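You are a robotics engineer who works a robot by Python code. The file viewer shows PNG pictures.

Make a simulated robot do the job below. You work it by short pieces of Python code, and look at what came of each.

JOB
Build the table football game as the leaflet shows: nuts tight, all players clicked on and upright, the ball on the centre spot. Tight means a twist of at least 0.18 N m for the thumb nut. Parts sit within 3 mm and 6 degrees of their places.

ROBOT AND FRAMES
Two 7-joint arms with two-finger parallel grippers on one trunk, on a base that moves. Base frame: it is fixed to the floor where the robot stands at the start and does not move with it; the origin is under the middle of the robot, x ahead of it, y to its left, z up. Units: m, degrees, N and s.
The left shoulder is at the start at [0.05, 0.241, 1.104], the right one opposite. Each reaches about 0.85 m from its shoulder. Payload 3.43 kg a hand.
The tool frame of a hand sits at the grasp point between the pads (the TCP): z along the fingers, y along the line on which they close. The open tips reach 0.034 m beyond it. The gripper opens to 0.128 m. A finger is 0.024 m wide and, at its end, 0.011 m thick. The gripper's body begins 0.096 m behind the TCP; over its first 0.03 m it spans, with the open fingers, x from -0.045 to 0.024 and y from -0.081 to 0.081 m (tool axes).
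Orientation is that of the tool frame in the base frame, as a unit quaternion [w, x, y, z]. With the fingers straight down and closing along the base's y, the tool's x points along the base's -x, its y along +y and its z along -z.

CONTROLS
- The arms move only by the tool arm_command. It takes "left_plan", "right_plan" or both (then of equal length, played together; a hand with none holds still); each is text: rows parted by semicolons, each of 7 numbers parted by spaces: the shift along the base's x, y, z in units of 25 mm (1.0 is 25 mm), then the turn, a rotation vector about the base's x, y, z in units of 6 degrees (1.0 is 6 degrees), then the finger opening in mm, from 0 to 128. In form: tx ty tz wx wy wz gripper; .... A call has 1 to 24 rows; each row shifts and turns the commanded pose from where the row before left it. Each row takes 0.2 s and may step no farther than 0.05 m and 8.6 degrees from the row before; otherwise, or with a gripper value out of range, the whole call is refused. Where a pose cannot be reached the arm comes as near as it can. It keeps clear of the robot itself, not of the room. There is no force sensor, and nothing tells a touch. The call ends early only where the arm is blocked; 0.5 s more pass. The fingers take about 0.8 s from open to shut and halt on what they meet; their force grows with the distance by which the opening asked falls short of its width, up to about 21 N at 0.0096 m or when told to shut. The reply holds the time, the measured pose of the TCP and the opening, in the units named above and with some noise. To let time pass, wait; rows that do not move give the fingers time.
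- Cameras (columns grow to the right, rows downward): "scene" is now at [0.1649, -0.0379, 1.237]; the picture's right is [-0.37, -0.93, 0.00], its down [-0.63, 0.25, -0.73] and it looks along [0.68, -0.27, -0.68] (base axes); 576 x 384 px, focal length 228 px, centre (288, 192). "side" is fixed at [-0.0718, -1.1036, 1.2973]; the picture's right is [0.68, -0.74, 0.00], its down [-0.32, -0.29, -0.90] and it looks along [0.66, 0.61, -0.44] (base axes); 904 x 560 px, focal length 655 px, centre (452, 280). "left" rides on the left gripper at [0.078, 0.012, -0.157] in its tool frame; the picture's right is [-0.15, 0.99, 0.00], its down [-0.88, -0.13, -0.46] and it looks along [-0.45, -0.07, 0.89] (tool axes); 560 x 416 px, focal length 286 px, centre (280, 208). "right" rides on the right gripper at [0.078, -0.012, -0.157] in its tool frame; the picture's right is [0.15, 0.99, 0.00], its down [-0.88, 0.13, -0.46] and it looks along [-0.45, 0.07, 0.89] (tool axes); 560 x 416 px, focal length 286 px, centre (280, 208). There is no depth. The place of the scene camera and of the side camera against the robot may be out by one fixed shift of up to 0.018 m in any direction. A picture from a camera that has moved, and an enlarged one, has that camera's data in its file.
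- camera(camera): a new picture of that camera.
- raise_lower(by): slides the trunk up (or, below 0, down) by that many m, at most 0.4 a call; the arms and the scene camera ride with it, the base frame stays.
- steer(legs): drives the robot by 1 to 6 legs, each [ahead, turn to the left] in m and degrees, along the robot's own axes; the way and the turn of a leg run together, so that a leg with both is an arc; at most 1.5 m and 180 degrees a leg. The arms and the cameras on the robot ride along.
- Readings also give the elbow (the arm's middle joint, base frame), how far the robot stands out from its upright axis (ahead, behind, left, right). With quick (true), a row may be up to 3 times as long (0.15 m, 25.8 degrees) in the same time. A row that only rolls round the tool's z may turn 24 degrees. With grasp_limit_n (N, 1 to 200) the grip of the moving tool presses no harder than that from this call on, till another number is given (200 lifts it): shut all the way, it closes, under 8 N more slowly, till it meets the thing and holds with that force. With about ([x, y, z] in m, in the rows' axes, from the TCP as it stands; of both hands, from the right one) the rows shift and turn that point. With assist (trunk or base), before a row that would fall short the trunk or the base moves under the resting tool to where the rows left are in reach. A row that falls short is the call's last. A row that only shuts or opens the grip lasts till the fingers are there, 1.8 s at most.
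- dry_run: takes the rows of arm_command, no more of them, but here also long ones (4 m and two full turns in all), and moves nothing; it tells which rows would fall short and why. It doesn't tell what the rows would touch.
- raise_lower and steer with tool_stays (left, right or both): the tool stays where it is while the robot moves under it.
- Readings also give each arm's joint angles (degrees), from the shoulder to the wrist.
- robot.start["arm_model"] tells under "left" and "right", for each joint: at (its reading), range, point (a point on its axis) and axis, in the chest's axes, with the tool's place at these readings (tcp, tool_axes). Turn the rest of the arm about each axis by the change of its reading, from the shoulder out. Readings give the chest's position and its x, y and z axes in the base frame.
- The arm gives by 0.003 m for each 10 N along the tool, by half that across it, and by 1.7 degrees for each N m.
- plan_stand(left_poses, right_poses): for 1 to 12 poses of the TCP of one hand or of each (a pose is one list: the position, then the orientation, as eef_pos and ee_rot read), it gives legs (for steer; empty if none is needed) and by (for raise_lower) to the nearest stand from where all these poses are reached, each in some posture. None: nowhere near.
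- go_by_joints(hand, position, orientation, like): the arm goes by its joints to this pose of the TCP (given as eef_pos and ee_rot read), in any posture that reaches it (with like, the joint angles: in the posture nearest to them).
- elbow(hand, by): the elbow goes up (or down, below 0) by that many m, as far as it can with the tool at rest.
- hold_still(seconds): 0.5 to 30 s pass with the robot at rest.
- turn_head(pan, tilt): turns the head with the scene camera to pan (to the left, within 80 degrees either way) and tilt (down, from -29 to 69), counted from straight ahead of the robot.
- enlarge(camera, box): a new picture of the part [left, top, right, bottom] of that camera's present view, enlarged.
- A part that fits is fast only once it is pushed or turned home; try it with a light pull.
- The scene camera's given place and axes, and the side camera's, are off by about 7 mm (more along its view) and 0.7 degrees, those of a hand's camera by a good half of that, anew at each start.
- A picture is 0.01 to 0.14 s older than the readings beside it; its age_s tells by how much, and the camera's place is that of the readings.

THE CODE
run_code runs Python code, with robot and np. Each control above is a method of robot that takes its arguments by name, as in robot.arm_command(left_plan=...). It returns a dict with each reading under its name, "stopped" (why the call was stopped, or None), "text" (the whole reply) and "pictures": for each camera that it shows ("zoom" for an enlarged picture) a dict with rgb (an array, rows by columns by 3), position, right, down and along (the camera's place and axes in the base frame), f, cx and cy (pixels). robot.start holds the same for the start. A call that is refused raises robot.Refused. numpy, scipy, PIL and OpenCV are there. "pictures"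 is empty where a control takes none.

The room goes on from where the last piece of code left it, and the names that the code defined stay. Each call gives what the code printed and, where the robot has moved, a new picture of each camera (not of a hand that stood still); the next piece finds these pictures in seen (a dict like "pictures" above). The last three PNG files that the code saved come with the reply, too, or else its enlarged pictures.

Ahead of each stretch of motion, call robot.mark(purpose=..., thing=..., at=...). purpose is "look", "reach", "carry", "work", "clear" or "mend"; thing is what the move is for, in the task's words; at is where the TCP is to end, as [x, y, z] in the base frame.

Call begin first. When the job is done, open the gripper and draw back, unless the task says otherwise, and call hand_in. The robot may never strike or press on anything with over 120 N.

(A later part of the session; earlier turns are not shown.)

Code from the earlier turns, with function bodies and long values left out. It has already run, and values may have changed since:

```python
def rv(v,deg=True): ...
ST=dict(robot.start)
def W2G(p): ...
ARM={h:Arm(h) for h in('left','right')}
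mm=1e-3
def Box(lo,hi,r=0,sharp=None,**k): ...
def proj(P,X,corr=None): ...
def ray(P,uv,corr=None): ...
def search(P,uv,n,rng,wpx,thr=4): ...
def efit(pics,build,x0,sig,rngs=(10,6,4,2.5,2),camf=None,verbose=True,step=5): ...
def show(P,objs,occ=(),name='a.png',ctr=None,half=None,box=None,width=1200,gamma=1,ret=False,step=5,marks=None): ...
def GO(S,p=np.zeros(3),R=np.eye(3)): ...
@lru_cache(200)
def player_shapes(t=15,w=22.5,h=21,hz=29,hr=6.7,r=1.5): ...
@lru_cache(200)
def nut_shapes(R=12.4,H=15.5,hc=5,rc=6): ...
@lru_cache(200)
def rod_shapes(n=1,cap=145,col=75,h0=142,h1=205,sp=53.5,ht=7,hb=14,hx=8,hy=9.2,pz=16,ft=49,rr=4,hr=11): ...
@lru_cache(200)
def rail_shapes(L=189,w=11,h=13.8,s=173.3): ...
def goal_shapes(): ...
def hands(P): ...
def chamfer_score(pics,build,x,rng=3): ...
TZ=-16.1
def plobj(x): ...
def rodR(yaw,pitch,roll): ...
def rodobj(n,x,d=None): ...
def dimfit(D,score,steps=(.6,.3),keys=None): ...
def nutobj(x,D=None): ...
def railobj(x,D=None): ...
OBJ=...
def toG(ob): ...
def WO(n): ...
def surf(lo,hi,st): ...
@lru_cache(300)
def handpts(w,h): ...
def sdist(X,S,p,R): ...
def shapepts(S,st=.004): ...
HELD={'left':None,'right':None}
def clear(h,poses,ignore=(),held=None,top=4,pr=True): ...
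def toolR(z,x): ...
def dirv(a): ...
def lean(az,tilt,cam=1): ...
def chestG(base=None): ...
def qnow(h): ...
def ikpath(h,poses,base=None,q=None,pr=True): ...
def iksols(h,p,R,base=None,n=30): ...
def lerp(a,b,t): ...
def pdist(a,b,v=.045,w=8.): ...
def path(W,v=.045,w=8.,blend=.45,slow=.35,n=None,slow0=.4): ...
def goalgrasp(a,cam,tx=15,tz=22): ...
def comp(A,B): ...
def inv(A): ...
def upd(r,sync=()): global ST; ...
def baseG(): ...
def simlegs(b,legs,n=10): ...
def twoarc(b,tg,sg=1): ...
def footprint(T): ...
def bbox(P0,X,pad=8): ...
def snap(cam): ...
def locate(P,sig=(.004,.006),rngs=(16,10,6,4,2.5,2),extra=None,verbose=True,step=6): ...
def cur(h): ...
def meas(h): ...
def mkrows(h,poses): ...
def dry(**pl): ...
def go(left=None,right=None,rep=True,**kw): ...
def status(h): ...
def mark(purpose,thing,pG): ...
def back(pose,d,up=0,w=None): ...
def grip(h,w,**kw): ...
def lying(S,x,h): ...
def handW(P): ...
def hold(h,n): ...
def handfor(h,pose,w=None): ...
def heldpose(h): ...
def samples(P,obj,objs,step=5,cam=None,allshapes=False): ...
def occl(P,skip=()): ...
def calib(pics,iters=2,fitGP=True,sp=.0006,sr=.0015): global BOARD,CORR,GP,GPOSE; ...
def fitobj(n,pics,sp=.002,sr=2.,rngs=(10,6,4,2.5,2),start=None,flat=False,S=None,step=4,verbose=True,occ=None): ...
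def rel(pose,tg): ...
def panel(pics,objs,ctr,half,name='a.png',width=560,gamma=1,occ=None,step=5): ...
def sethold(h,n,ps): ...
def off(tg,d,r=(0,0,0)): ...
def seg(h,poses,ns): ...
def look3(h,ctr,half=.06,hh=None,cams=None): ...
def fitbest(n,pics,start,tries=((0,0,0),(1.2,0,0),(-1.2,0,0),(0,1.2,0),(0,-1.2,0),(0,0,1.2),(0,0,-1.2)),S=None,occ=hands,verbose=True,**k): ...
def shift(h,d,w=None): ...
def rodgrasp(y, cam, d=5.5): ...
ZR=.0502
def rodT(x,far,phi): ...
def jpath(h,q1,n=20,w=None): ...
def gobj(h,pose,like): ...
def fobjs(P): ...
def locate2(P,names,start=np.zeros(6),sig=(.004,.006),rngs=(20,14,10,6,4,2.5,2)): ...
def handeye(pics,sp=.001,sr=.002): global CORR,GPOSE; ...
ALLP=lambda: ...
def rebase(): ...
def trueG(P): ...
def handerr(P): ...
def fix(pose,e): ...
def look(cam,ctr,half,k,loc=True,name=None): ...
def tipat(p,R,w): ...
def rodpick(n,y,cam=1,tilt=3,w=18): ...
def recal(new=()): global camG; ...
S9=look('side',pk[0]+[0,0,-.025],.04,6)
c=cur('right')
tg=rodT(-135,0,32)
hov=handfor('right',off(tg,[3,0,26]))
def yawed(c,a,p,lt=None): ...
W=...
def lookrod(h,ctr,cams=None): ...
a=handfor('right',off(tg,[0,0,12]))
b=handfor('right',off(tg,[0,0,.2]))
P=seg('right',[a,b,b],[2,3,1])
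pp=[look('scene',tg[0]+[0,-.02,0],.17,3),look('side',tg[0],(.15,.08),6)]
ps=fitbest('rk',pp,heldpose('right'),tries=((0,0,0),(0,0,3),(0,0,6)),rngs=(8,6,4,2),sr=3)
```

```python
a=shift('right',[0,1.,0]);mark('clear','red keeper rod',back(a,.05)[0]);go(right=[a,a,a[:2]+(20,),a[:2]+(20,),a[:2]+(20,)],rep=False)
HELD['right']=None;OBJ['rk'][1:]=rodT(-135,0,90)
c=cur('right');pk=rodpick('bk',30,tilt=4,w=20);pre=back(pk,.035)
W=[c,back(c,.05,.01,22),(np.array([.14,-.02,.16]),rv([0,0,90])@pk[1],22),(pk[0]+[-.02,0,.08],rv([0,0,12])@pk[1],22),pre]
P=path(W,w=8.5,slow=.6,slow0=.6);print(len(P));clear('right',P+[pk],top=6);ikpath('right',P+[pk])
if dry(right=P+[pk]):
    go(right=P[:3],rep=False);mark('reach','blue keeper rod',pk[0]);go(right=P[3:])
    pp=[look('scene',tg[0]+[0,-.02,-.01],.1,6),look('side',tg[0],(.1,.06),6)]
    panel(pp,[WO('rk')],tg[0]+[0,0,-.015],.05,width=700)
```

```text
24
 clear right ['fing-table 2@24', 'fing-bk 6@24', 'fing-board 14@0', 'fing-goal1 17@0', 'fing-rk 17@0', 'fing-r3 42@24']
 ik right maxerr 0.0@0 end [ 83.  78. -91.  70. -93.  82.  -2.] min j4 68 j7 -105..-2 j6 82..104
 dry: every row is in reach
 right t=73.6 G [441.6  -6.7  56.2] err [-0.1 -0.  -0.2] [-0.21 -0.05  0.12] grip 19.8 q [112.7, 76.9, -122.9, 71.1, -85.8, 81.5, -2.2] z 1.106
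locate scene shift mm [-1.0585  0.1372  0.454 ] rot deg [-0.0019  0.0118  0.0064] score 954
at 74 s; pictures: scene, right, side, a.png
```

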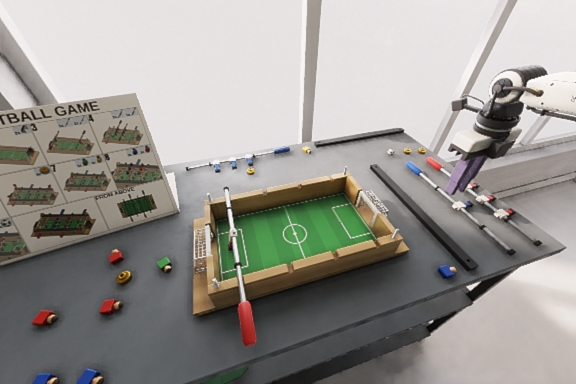

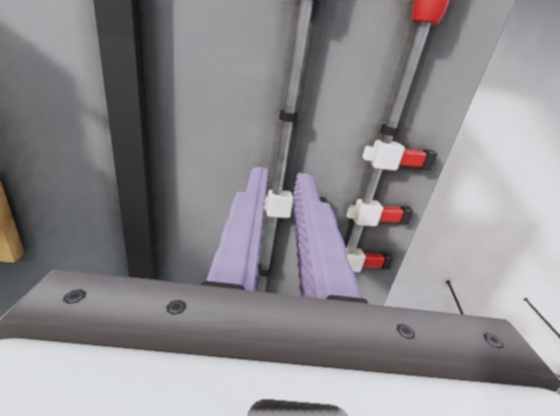

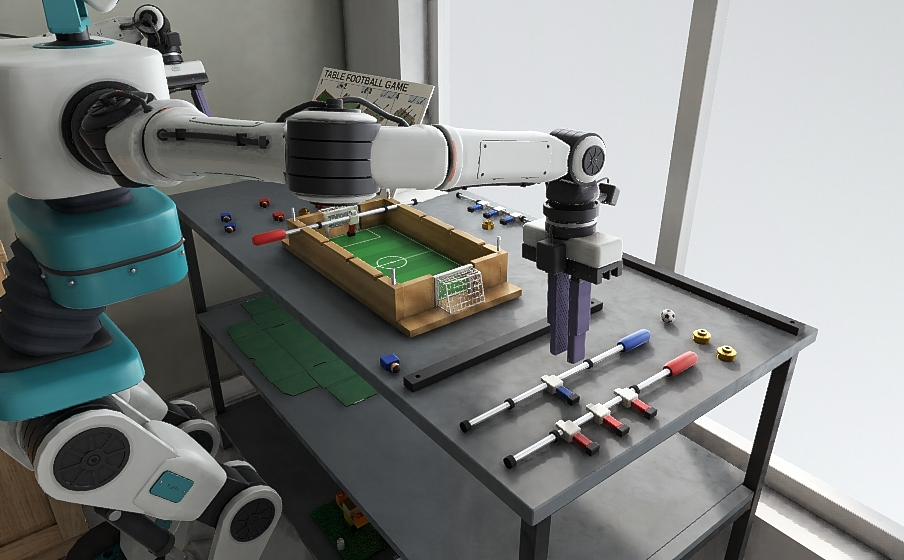

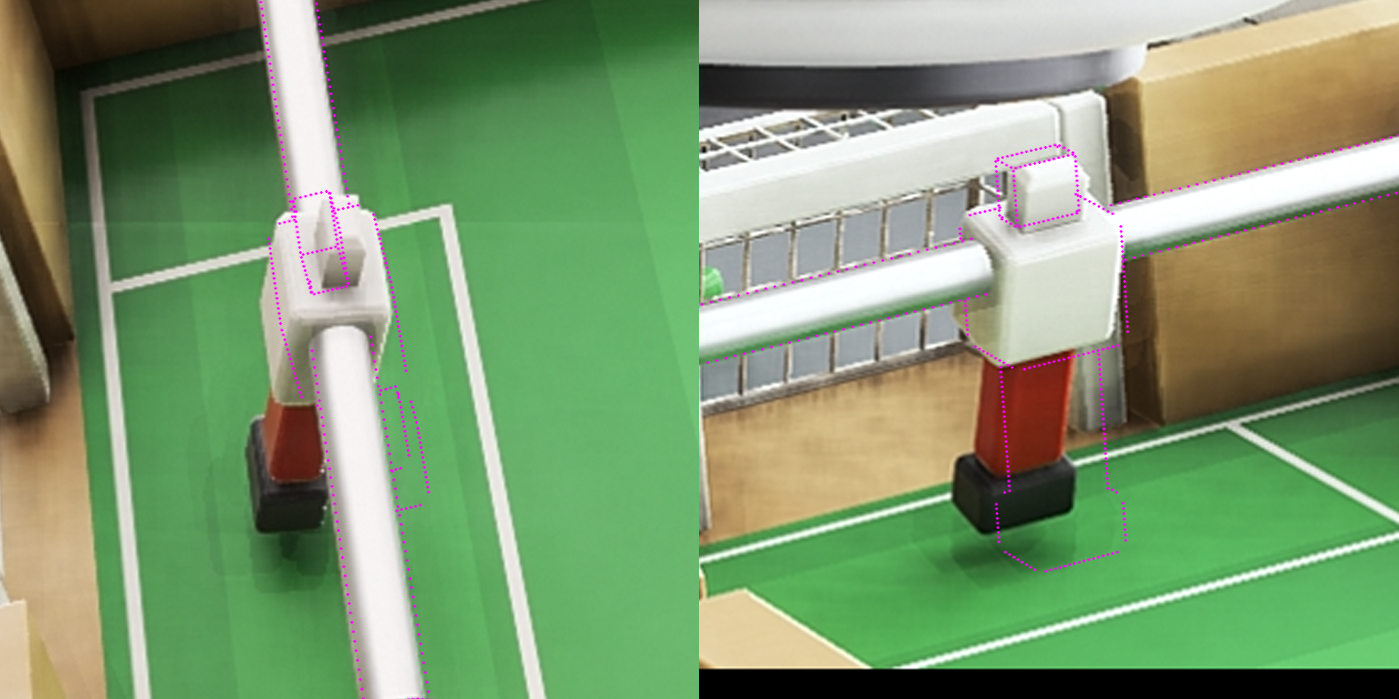

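```python
def rodfit(n,pics,x,far,phis=(60,75,90,105,120),y0=0):
    S=OBJ[n][0];R=[];O={id(P):[WO('board')]+occl(P,[n]) for P in pics}
    pose=lambda v:(np.array([x+v[0],v[1],ZR*1e3+v[2]])*mm,rodT(x,far,v[3])[1])
    b=lambda v,P:([GO(S,*pose(v))],O[id(P)])
    for ph in phis:
        v=efit(pics,b,[0,y0,0,ph],[.4,2,.2,10],rngs=(12,8,5,3,2),verbose=False,step=4);R.append((chamfer_score(pics,b,v),v))
    R.sort(key=lambda t:-t[0]);v=R[0][1];print(' rod',n,'dx,y,dz,phi',v.round(2),[(round(s),round(w[3])) for s,w in R]);OBJ[n][1:]=pose(v);return v
rodfit('rk',pp,-135,0,(70,80))
def pickrod(n,pk,names):
    Rr=look('right',pk[0]+[0,0,-.03],.14,3,loc=False);locate2(Rr,names,rngs=(14,10,6,4,2.5,2),sig=(.002,.005));e=handerr(Rr)
    go(right=[fix(p,e) for p in seg('right',[back(pk,.008),pk],[2,2])],rep=False);grip('right',0,grasp_limit_n=21);hold('right',n);return Rr
R11=pickrod('bk',pk,['bk','r3','rail1'])
c=cur('right');tg=rodT(135,1,52);hov=handfor('right',off(tg,[-2,0,26]))
W=[c,yawed(c,0,c[0]+[-.01,0,.10]),(hov[0]+[.03,0,.05],lerp(c,hov,.95)[1],0),hov]
P=path(W,v=.04,slow0=.3);print(len(P));clear('right',P,top=6);ikpath('right',P)
if ST['right_grip_width']>.006 and dry(right=P):
    mark('carry','blue keeper rod',handfor('right',tg)[0]);go(right=P+[hov])
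    pp=[look('scene',tg[0]+[0,.02,0.02],.17,3),look('side',tg[0]+[0,.02,.02],(.17,.09),6)]
    ps=fitbest('bk',pp,heldpose('right'),tries=((0,0,0),(2,0,0),(-2,0,0),(0,2,0),(0,-2,0)),rngs=(14,10,6,4,2),sr=3);print(rel(ps,tg))
    panel(pp,[GO(OBJ['bk'][0],*ps)],ps[0]+[0,.02,0],(.17,.13),width=800)
```

```text
rod rk dx,y,dz,phi [-0.51  0.15 -0.32 73.62] [(637, 74), (634, 73)]
locate2 [ 1.7912  0.9777 -0.2249] [-0.1183  0.2402  0.0463] 903.7695553274384
 true-cmd [0.7 0.6 0.3] [-0.35 -0.07  0.06]
 right t=75.5 G [444.7  -6.9  19.9] err [ 1.2  0.4 -1.3] [0.08 0.29 0.21] grip 7.0 q [107.5, 76.6, -123.6, 70.3, -84.2, 75.3, -2.8] z 1.106
12
 clear right ['held-goal2 9@10', 'held-board 18@11', 'held-table 20@0', 'fing-table 22@0', 'held-r3 24@0', 'fing-board 26@11']
 ik right maxerr 0.0@5 end [ 81.  70. -86.  79. -48.  77.   7.] min j4 71 j7 -2..9 j6 77..95
 dry: every row is in reach
 right t=78.5 G [153.4  30.   96.1] err [ 0.8  0.3 -0.9] [ 0.03  0.04 -0.15] grip 6.9 q [98.7, 69.2, -109.7, 79.5, -39.0, 72.3, 2.6] z 1.102
locate scene shift mm [-1.1334  0.1743  0.0749] rot deg [-0.0016 -0.0003  0.0192] score 643
 scores [481, 480, 479, 478, 477] spread [0. 0. 0. 0. 0.]
(array([-2.5262,  0.1196, 26.4787]), array([-0.1701,  2.2554, -0.1418]))
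at 78 s; pictures: scene, right, side, a.png
```

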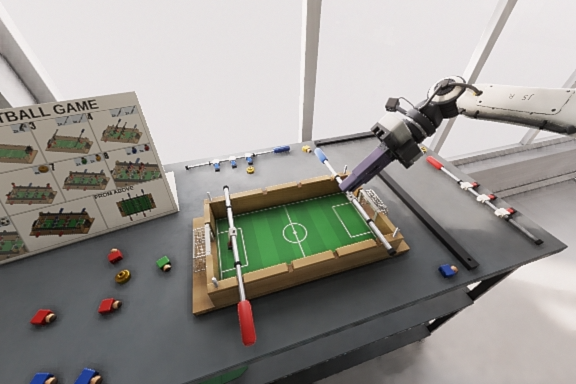

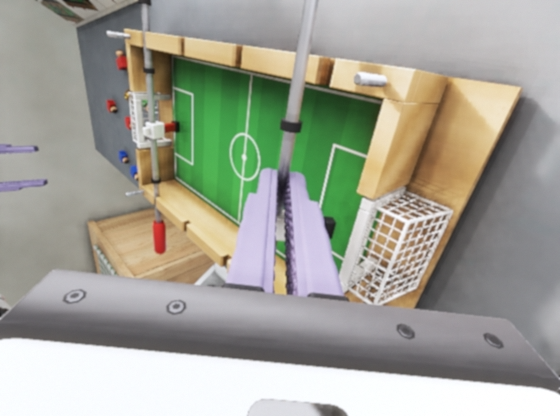

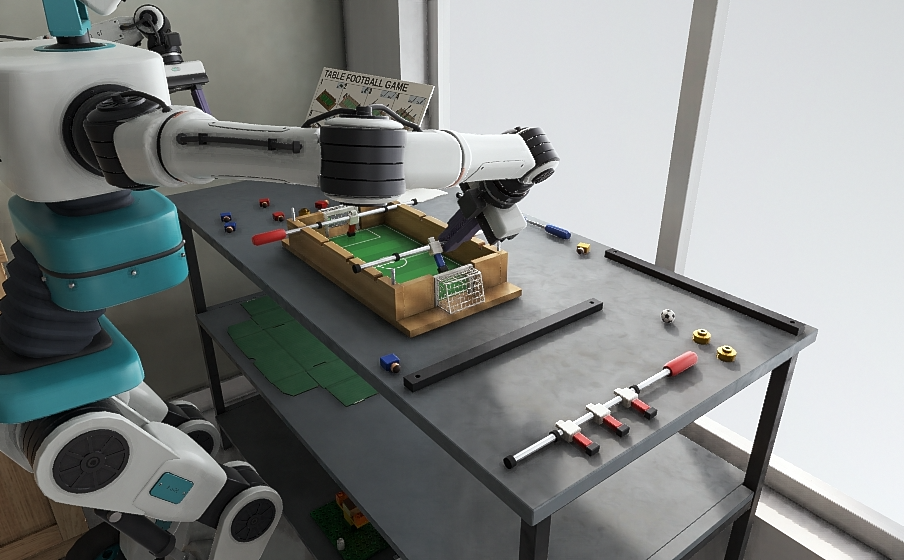

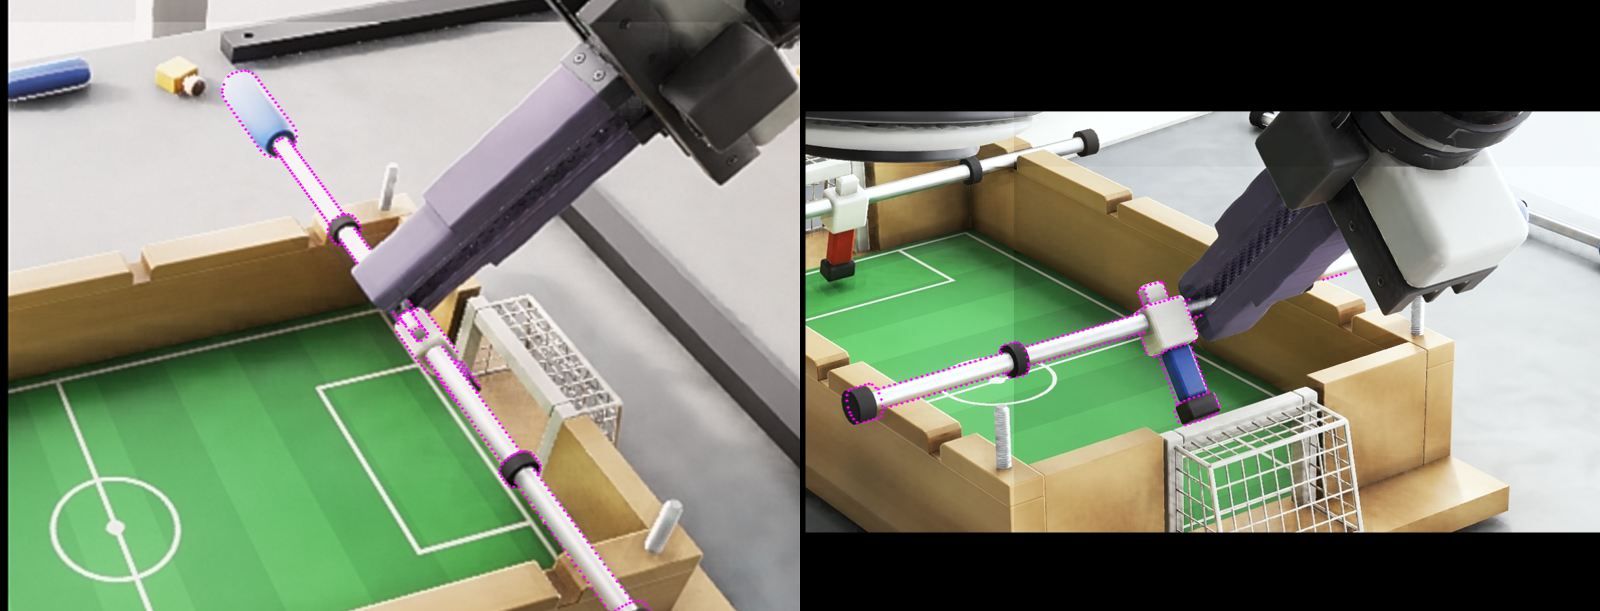

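```python
def lowerrod(n,ps,x,far):
    sethold('right',n,ps);Rl=rv([0,0,0 if far else 180]).T@ps[1];phi=90+np.degrees(np.arctan2(Rl[0,2],Rl[2,2]));tg=rodT(x,far,phi)
    a=handfor('right',off(tg,[0,0,11]));b=handfor('right',off(tg,[0,0,0]))
    P=seg('right',[a,b,b],[2,3,1]);clear('right',P,top=5);go(right=P)
    pp=[look('scene',tg[0],.15,3),look('side',tg[0],(.15,.08),6)]
    ps=fitbest(n,pp,heldpose('right'),tries=((0,0,0),(0,0,3),(0,0,6)),rngs=(8,6,4,2),sr=3);print(phi,rel(ps,tg))
    panel(pp,[GO(OBJ[n][0],*ps)],ps[0]+[0,-.107,0],.03,width=450);return rel(ps,tg)[0]
d=lowerrod('bk',ps,135,1)
```

```text
clear right ['held-board 1@3', 'fing-board 8@4', 'fing-goal2 11@4', 'held-goal2 16@1', 'held-table 27@4']
 right t=79.8 G [154.3  29.8  70.4] err [-0.8  0.2 -0.2] [-0.29  0.03 -0.35] grip 6.9 q [94.5, 68.3, -110.1, 77.9, -38.0, 69.9, -1.2] z 1.107
locate scene shift mm [-1.1249  0.2508  0.3253] rot deg [-0.0117 -0.0023  0.0219] score 601
 scores [461, 345, 295] spread [0.  2.1 5.2]
54.255404438280955 (array([0.4682, 0.338 , 0.2538]), array([-0.1087, -1.3164, -0.0022]))
at 80 s; pictures: scene, right, side, a.png
```

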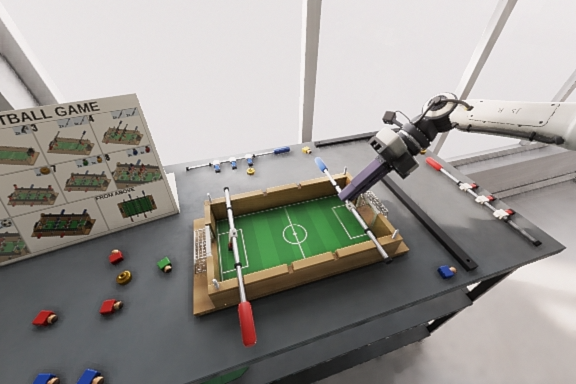

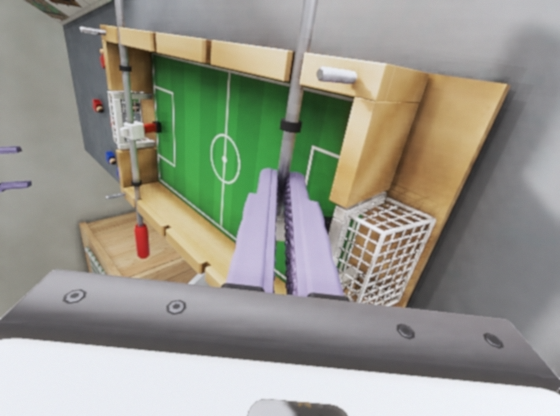

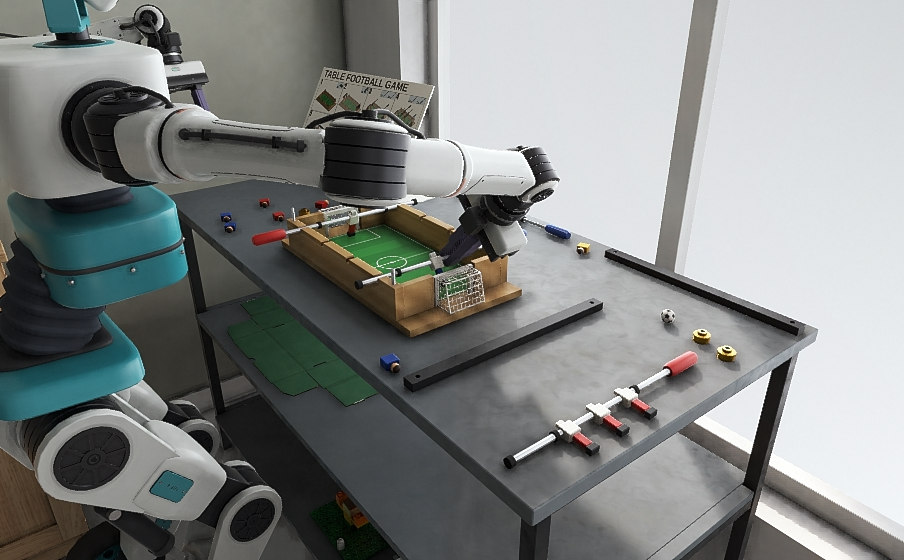

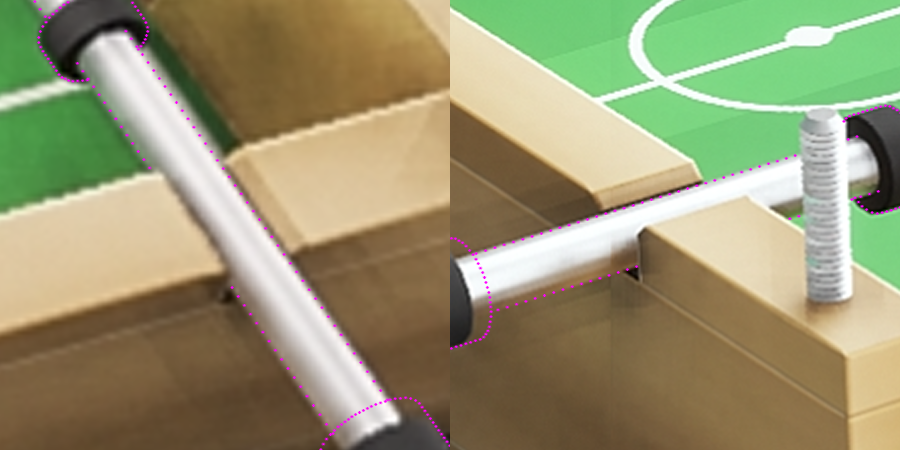

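```python
a=cur('right');mark('clear','blue keeper rod',back(a,.05)[0]);go(right=[a[:2]+(17,)],rep=False)
HELD['right']=None;OBJ['bk'][1:]=rodT(135,1,85)
c=cur('right');pk=rodpick('r3',27,tilt=4,w=20);pre=back(pk,.035)
W=[c,back(c,.05,.005,20),(pk[0]+[-.05,0,.09],lerp(c,pk,.9)[1],20),pre]
P=path(W,slow=.4,slow0=.4);print(len(P));clear('right',P+[pk],top=6);ikpath('right',P+[pk])
if dry(right=P+[pk]):
    mark('reach','red three-player rod',pk[0]);go(right=P)
    R12=look('right',pk[0]+[0,0,-.03],.14,3,loc=False);locate2(R12,['r3','rail1'],rngs=(14,10,6,4,2.5,2),sig=(.002,.005));e=handerr(R12)
    show(R12,fobjs(R12),hands(R12),'a.png',width=800)
```

```text
11
 clear right ['fing-table 2@11', 'fing-r3 5@11', 'fing-board 8@0', 'fing-goal2 11@0', 'fing-bk 12@0']
 ik right maxerr 0.0@6 end [ 83.  73. -93.  47. -89.  81. -21.] min j4 47 j7 -21..-0 j6 75..96
 dry: every row is in reach
 right t=83.3 G [521.   -9.7  57.5] err [-0.8  0.1  1. ] [-0.22  0.07  0.  ] grip 20.2 q [107.9, 73.0, -121.7, 49.9, -80.3, 81.2, -19.7] z 1.101
locate2 [2.3277 0.335  0.3031] [ 0.0089 -0.0668 -0.0301] 332.4655547039126
 true-cmd [-1.1  0.7  2.6] [-0.09  0.29 -0.09]
at 83 s; pictures: scene, right, side, a.png
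```

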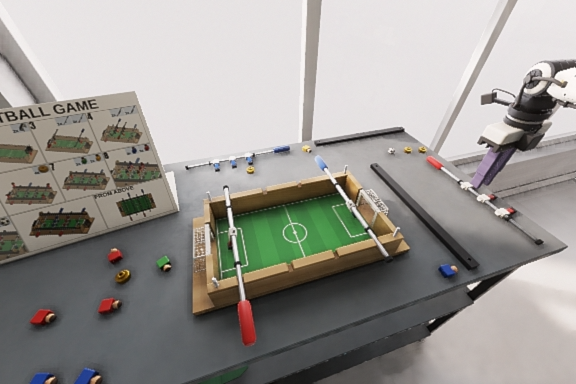

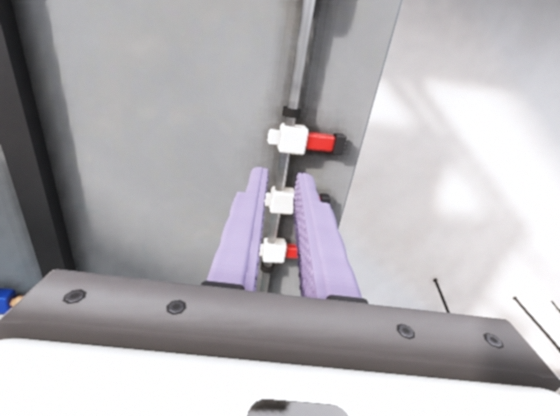

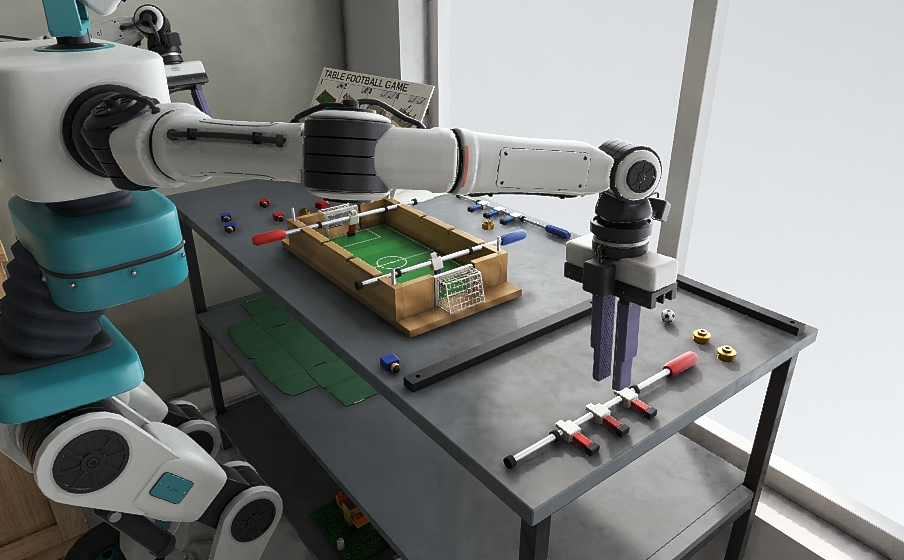

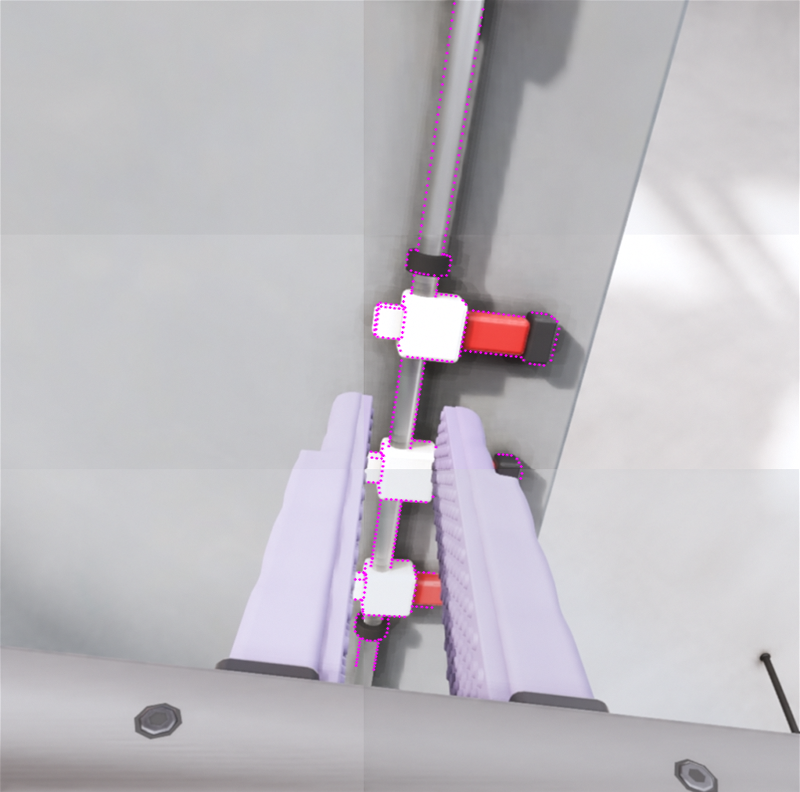

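```python
e=(np.r_[e[0][:2],.0005],np.eye(3))
go(right=[fix(p,e) for p in seg('right',[back(pk,.008),pk],[2,2])],rep=False);grip('right',0,grasp_limit_n=21);hold('right','r3')
c=cur('right');tg=rodT(45,0,35);hov=handfor('right',off(tg,[0,0,26]))
W=[c,yawed(c,0,c[0]+[-.01,0,.10]),yawed(c,90,[.30,-.02,.19]),(np.array([.07,-.03,.17]),lerp(yawed(c,150,[0,0,0]),hov,.8)[1],0),hov]
P=path(W,v=.045,w=8.4,slow0=.3);print(len(P));clear('right',P,top=6);ikpath('right',P)
if ST['right_grip_width']>.006 and dry(right=P):
    mark('carry','red three-player rod',handfor('right',tg)[0]);go(right=P[:3],rep=False);go(right=P[3:]+([hov] if len(P)<27 else []))
    pp=[look('scene',tg[0]+[0,-.02,0.02],.19,3),look('side',tg[0]+[0,-.02,.02],(.17,.09),6)]
    ps=fitbest('r3',pp,heldpose('right'),tries=((0,0,0),(2,0,0),(-2,0,0),(0,2,0),(0,-2,0)),rngs=(14,10,6,4,2),sr=3);print(rel(ps,tg))
    panel(pp,[GO(OBJ['r3'][0],*ps)],ps[0]+[0,-.02,0],(.17,.13),width=800)
```

```text
right t=85.3 G [524.6 -10.   21.3] err [-0.7  0.4  0.2] [-0.11  0.08  0.01] grip 7.2 q [101.3, 72.0, -121.4, 47.7, -76.9, 75.9, -21.0] z 1.101
26
 clear right ['held-board 18@25', 'held-table 24@0', 'fing-table 26@0', 'held-nut4 41@0']
 ik right maxerr 0.0@14 end [ 104.   26. -108.   99.  -87.  105. -105.] min j4 50 j7 -105..-19 j6 80..112
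 dry: every row is in reach
 right t=91.4 G [ 31.4 -26.3 101.4] err [1.  0.3 1. ] [0.11 0.23 0.1 ] grip 7.2 q [108.2, 24.8, -112.8, 99.5, -83.8, 100.5, -105.5] z 1.105
locate scene shift mm [-1.129   0.2185 -0.0265] rot deg [-0.0149 -0.0172 -0.0045] score 893
 scores [816, 813, 812, 811, 811] spread [0.  0.1 0.1 0.1 0.1]
(array([ 0.224 , -0.5086, 26.0515]), array([0.0428, 0.1497, 0.1237]))
at 91 s; pictures: scene, right, side, a.png
```

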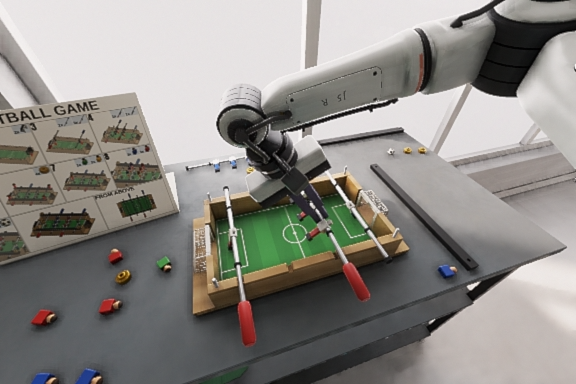

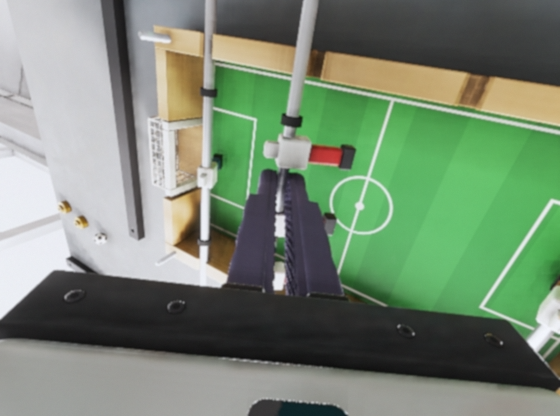

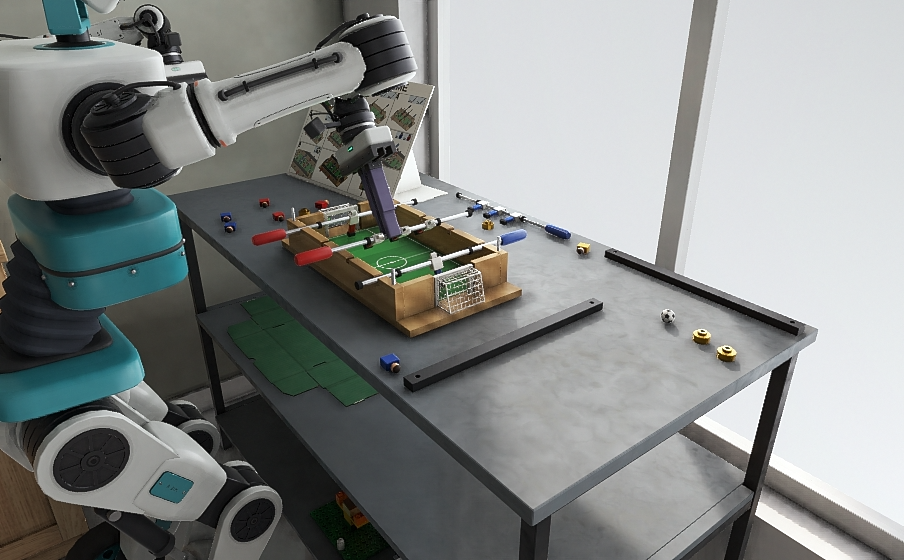

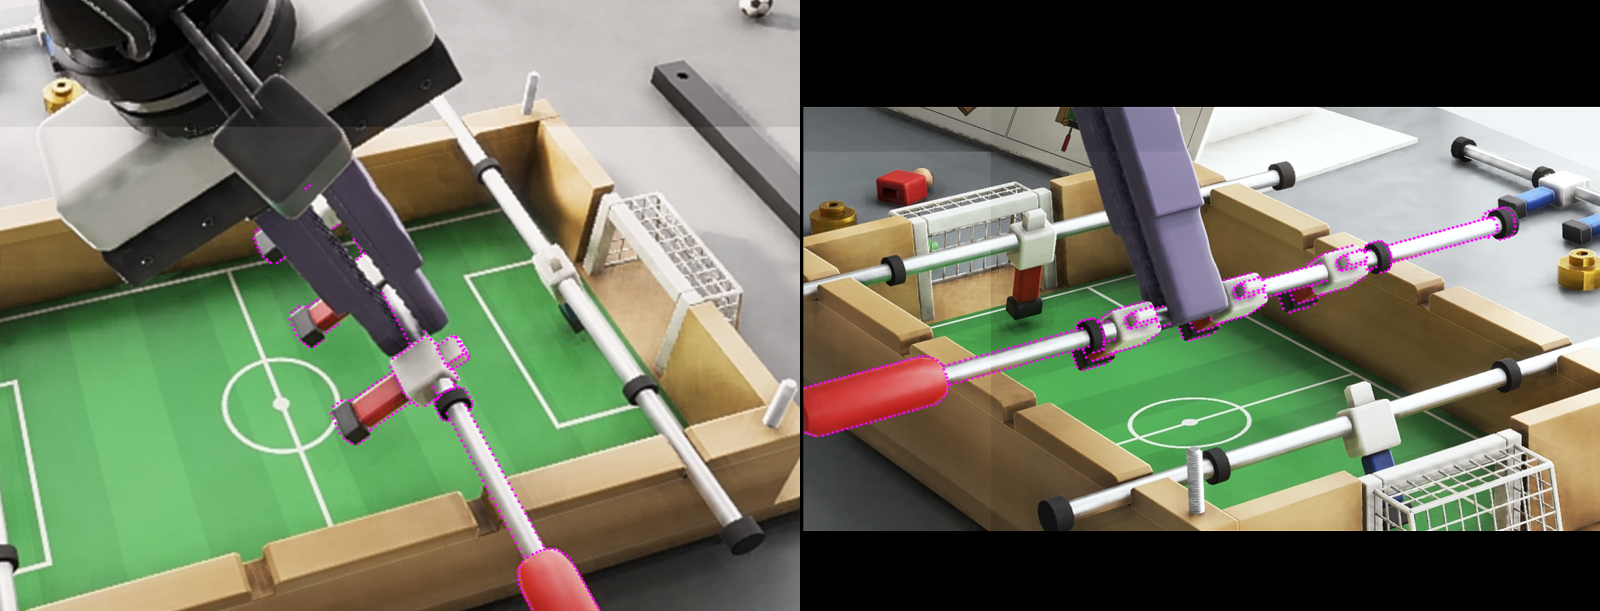

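```python
d=lowerrod('r3',ps,45,0)
```

```text
clear right ['held-board 1@3', 'held-table 37@4', 'fing-board 39@4']
 right t=92.7 G [ 31.2 -26.2  75.3] err [ 1.  -0.2  0.9] [0.16 0.12 0.22] grip 7.2 q [106.2, 24.0, -115.0, 99.2, -85.5, 97.7, -104.5] z 1.103
locate scene shift mm [-1.0615  0.1823 -0.1643] rot deg [-0.0187 -0.011   0.0144] score 549
 scores [670, 367, 282] spread [0.  2.4 6.1]
34.85038595046374 (array([ 0.1259, -0.0031, -0.1657]), array([ 0.0069, -0.5294, -0.0845]))
at 93 s; pictures: scene, right, side, a.png
```

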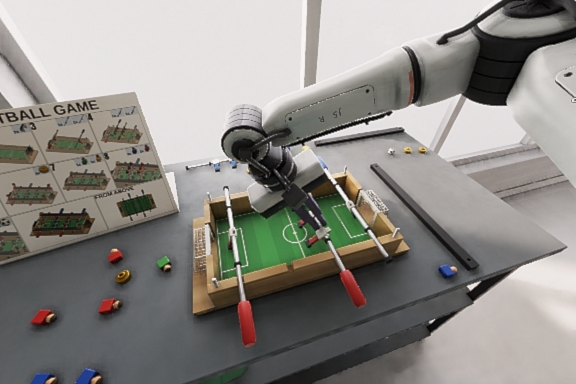

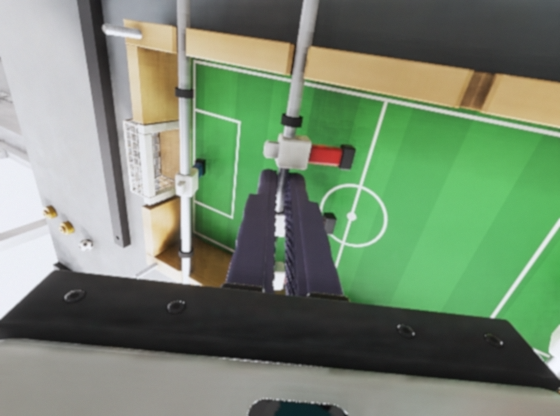

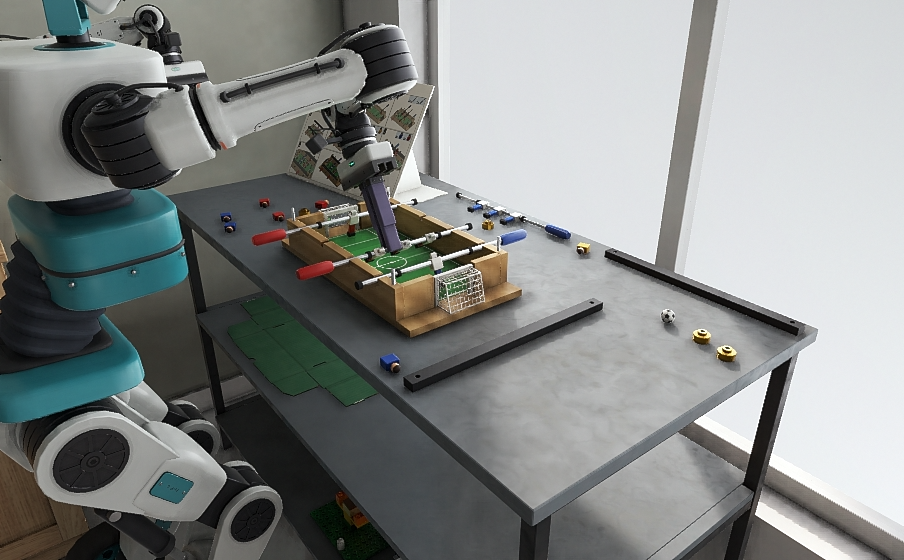

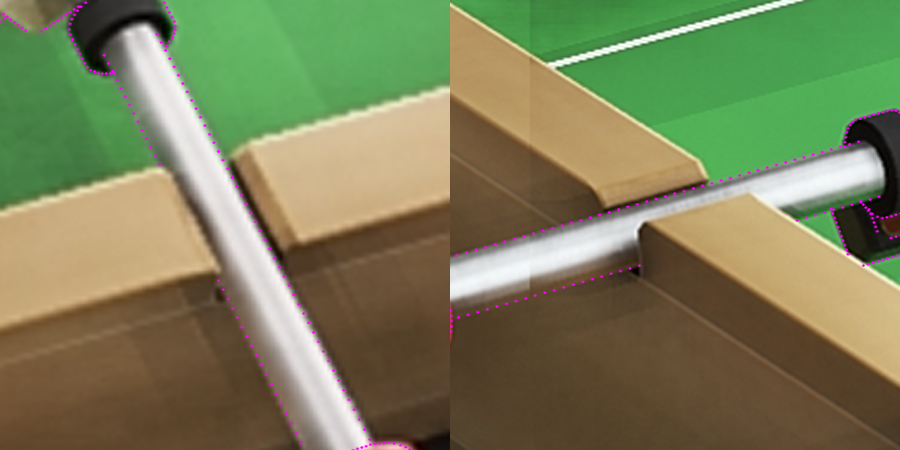

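```python
def hubgrasp(n,tilt,w=30,gap=5.3):
    S,p,R=OBJ[n];az=np.degrees(np.arctan2(-R[1,2],-R[0,2]));Rt=lean(az,tilt,-1)
    # lower tip corner 2.2 mm over the table, tip plane gap mm short of the axis
    t=p-Rt[:,2]*gap*mm;s=((TZ+2.2)*mm-t[2])/Rt[2,0]+.012;return tipat(t+Rt[:,0]*s,Rt,w)
def armclear(h,poses,q=None):
    Q,E=ikpath(h,poses,q=q,pr=False);c,Rc=chestG();best=(1,)
    for i,q in enumerate(Q):
        Pn=ARM[h].fk(q,True)[3]@Rc.T+c;X=np.vstack([np.linspace(Pn[1],Pn[3],8),np.linspace(Pn[3],Pn[5],10)]);rad=np.r_[[.06]*7,.085,.085,.06,[.05]*8]
        for n,(S,po,Ro) in OBJ.items():
            if any(v and v[0]==n for v in HELD.values()): continue
            for x,r in zip(X,rad):
                for cv in S:
                    if cv.eq is None: continue
                    xl=(x-po)@Ro
                    if np.linalg.norm(xl-cv.c)-cv.rad>r+.06: continue
                    d=(cv.eq[:,:3]@xl+cv.eq[:,3]).max()-r
                    if d<best[0]: best=(d,n,i)
    print(' arm clear',best)
for t in(52,56,60):
    pk=hubgrasp('b3',t);print(t,pk[0]);clear('right',[pk],held=None,top=8);print([s for s in iksols('right',*pk[:2],None,14) if s[2]<0])
    g=comp(inv(OBJ['b3'][1:]),pk[:2]);pl=comp(rodT(-45,1,0),g);print([s for s in iksols('right',*pl,None,10) if s[2]<0])
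```

```text
52 [-0.1035  0.3289  0.0165]
 clear right ['held-table -13@0', 'held-b3 -4@0', 'fing-b3 1@0', 'fing-table 2@0', 'held-room 15@0', 'fing-nut2 18@0', 'body-rk 27@0', 'body-board 38@0']
[array([  75.,   -5.,  -88.,   19.,   43.,  -35., -129.]), array([  76.,   -5.,  -91.,   19., -135.,   35.,   52.])]
[array([ 31.,  29., -10., 100., -99., 100., -51.]), array([ 115.,   53., -136.,  100.,  -24.,   41.,  -82.]), array([ 69.,  60., -75., 100., 117., -59., 123.]), array([  31.,   24.,   -5.,  100.,   76., -105.,  128.]), array([  91.,   60., -104.,  100.,  -49.,   50.,  -65.])]
56 [-0.1035  0.3278  0.0151]
 clear right ['held-table -13@0', 'held-b3 -5@0', 'fing-b3 1@0', 'fing-table 2@0', 'body-rk 15@0', 'fing-nut2 16@0', 'held-room 25@0', 'body-board 27@0']
[array([  83.,   -5., -133.,   27.,   64.,  -28., -103.]), array([  71.,   -1.,  -77.,   27.,   23.,  -37., -121.]), array([  63.,   -7.,  -36.,   27.,   -6.,  -39., -137.]), array([  74.,   -1.,  -89.,   27., -148.,   36.,   63.])]
[array([ 29.,  28.,  -7.,  99., -98., 100., -54.]), array([ 111.,   55., -133.,   99.,  -22.,   41.,  -87.]), array([ 103.,   58., -122.,   99.,  149.,  -44.,  100.]), array([  29.,   22.,   -1.,   99.,   77., -105.,  125.]), array([ 86.,  62., -99.,  99., -46.,  50., -70.])]
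60 [-0.1034  0.3268  0.0135]
 clear right ['held-table -13@0', 'held-b3 -5@0', 'fing-b3 1@0', 'fing-table 2@0', 'body-rk 6@0', 'fing-nut2 12@0', 'body-board 17@0', 'held-room 35@0']
[array([  83.,   -4., -134.,   32.,   49.,  -28.,  -88.]), array([ 56., -13., -10.,  32., 151.,  34.,  35.]), array([  67.,    0.,  -72.,   32.,   10.,  -37., -115.]), array([  58.,   -7.,  -29.,   32.,  -16.,  -36., -136.]), array([  75.,    1.,  -99.,   32., -153.,   34.,   77.])]
[array([ 27.,  26.,  -3.,  98., -97.,  99., -56.]), array([ 108.,   57., -132.,   98.,  -16.,   42.,  -93.]), array([  96.,   61., -115.,   98.,  149.,  -45.,   97.]), array([ 81.,  63., -95.,  98., -43.,  50., -75.])]
at 93 s; pictures: none, as the robot has not moved
```

```python
a=cur('right');mark('clear','red three-player rod',back(a,.05)[0]);go(right=[a[:2]+(18,)],rep=False)
HELD['right']=None;OBJ['r3'][1:]=rodT(45,0,85)
c=cur('right');pk=hubgrasp('b3',57,30);pre=back(pk,.028,.012)
W=[c,back(c,.06,.01,20),(np.array([-.02,.10,.2]),lean(300,18,1)@rv([0,0,100]),26),(pk[0]+[.01,-.05,.08],lean(275,50,-1),30),pre]
P=path(W,w=8.4,slow=.4,slow0=.5);print(len(P));clear('right',P+[pk],top=6);ikpath('right',P+[pk]);armclear('right',P+[pk])
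print([np.degrees(np.arctan2(p[1][1,0],p[1][0,0])).round() for p in P]);dry(right=P+[pk])
```

```text
27
 clear right ['fing-b3 1@27', 'fing-table 2@27', 'body-rk 12@27', 'fing-r3 13@0', 'fing-nut2 15@27', 'body-board 26@27']
 ik right maxerr 0.1@27 end [  76.   -1.  -98.   28. -145.   34.   69.] min j4 28 j7 -105..75 j6 34..103
 arm clear (np.float64(0.038239600541470395), 'board', 27)
[np.float64(-90.0), np.float64(-93.0), np.float64(-99.0), np.float64(-106.0), np.float64(-113.0), np.float64(-120.0), np.float64(-127.0), np.float64(-134.0), np.float64(-141.0), np.float64(-148.0), np.float64(-155.0), np.float64(-161.0), np.float64(-168.0), np.float64(-174.0), np.float64(179.0), np.float64(172.0), np.float64(166.0), np.float64(158.0), np.float64(151.0), np.float64(143.0), np.float64(135.0), np.float64(125.0), np.float64(115.0), np.float64(105.0), np.float64(95.0), np.float64(93.0), np.float64(92.0)]
 dry: every row is in reach
at 94 s; pictures: scene, right, side
```

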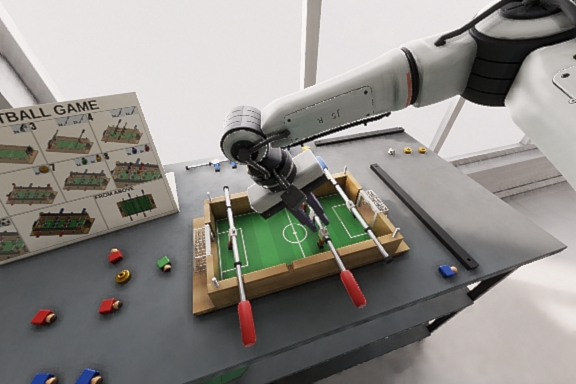

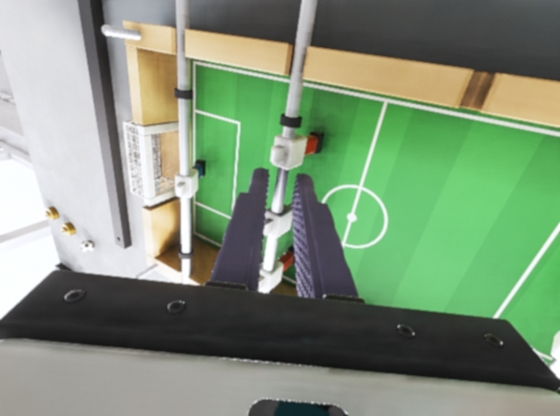

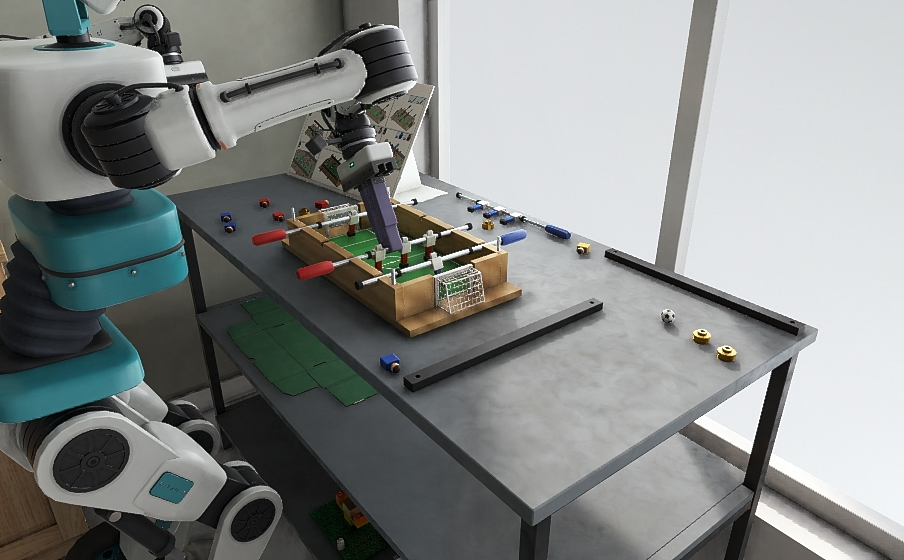

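```python
go(right=P[:4],rep=False);mark('reach','blue three-player rod',pk[0]);go(right=P[4:]+[pre]);print(W2G(ST['right_elbow']))
R13=look('right',OBJ['b3'][1]+[0,-.01,0],(.19,.09),3,loc=False);locate2(R13,['b3','nut2'],rngs=(14,10,6,4,2.5,2),sig=(.002,.005));e=handerr(R13)
show(R13,fobjs(R13),hands(R13),'a.png',width=1400)
S13=look('side',pre[0]+pre[1][:,2]*.03,.06,6)
def fing(w): return [Box([-11.7,s*w/2,0],[11.7,s*(w/2+10.6),33.6],1.5) for s in(1,-1)]
panel([S13,S13],[GO(fing(30),*trueG(R13)),WO('b3')],pre[0]+pre[1][:,2]*.03,.05,'b.png',width=700,occ=lambda P:[])
```

```text
right t=100.5 G [-102.   303.9   44.1] err [ 0.7 -0.2  2.1] [ 0.04 -0.02  0.05] grip 28.9 q [85.3, 7.1, -112.4, 49.5, -141.0, 41.2, 83.7] z 1.101
[ 0.0937 -0.1024  0.2706]
locate2 [ 0.9306 -1.2434 -0.3298] [-0.0153 -0.2757  0.0933] 590.3469756564036
 true-cmd [ 1.1 -0.6  0.3] [0.29 0.15 0.15]
at 101 s; pictures: scene, right, side, a.png, b.png
```

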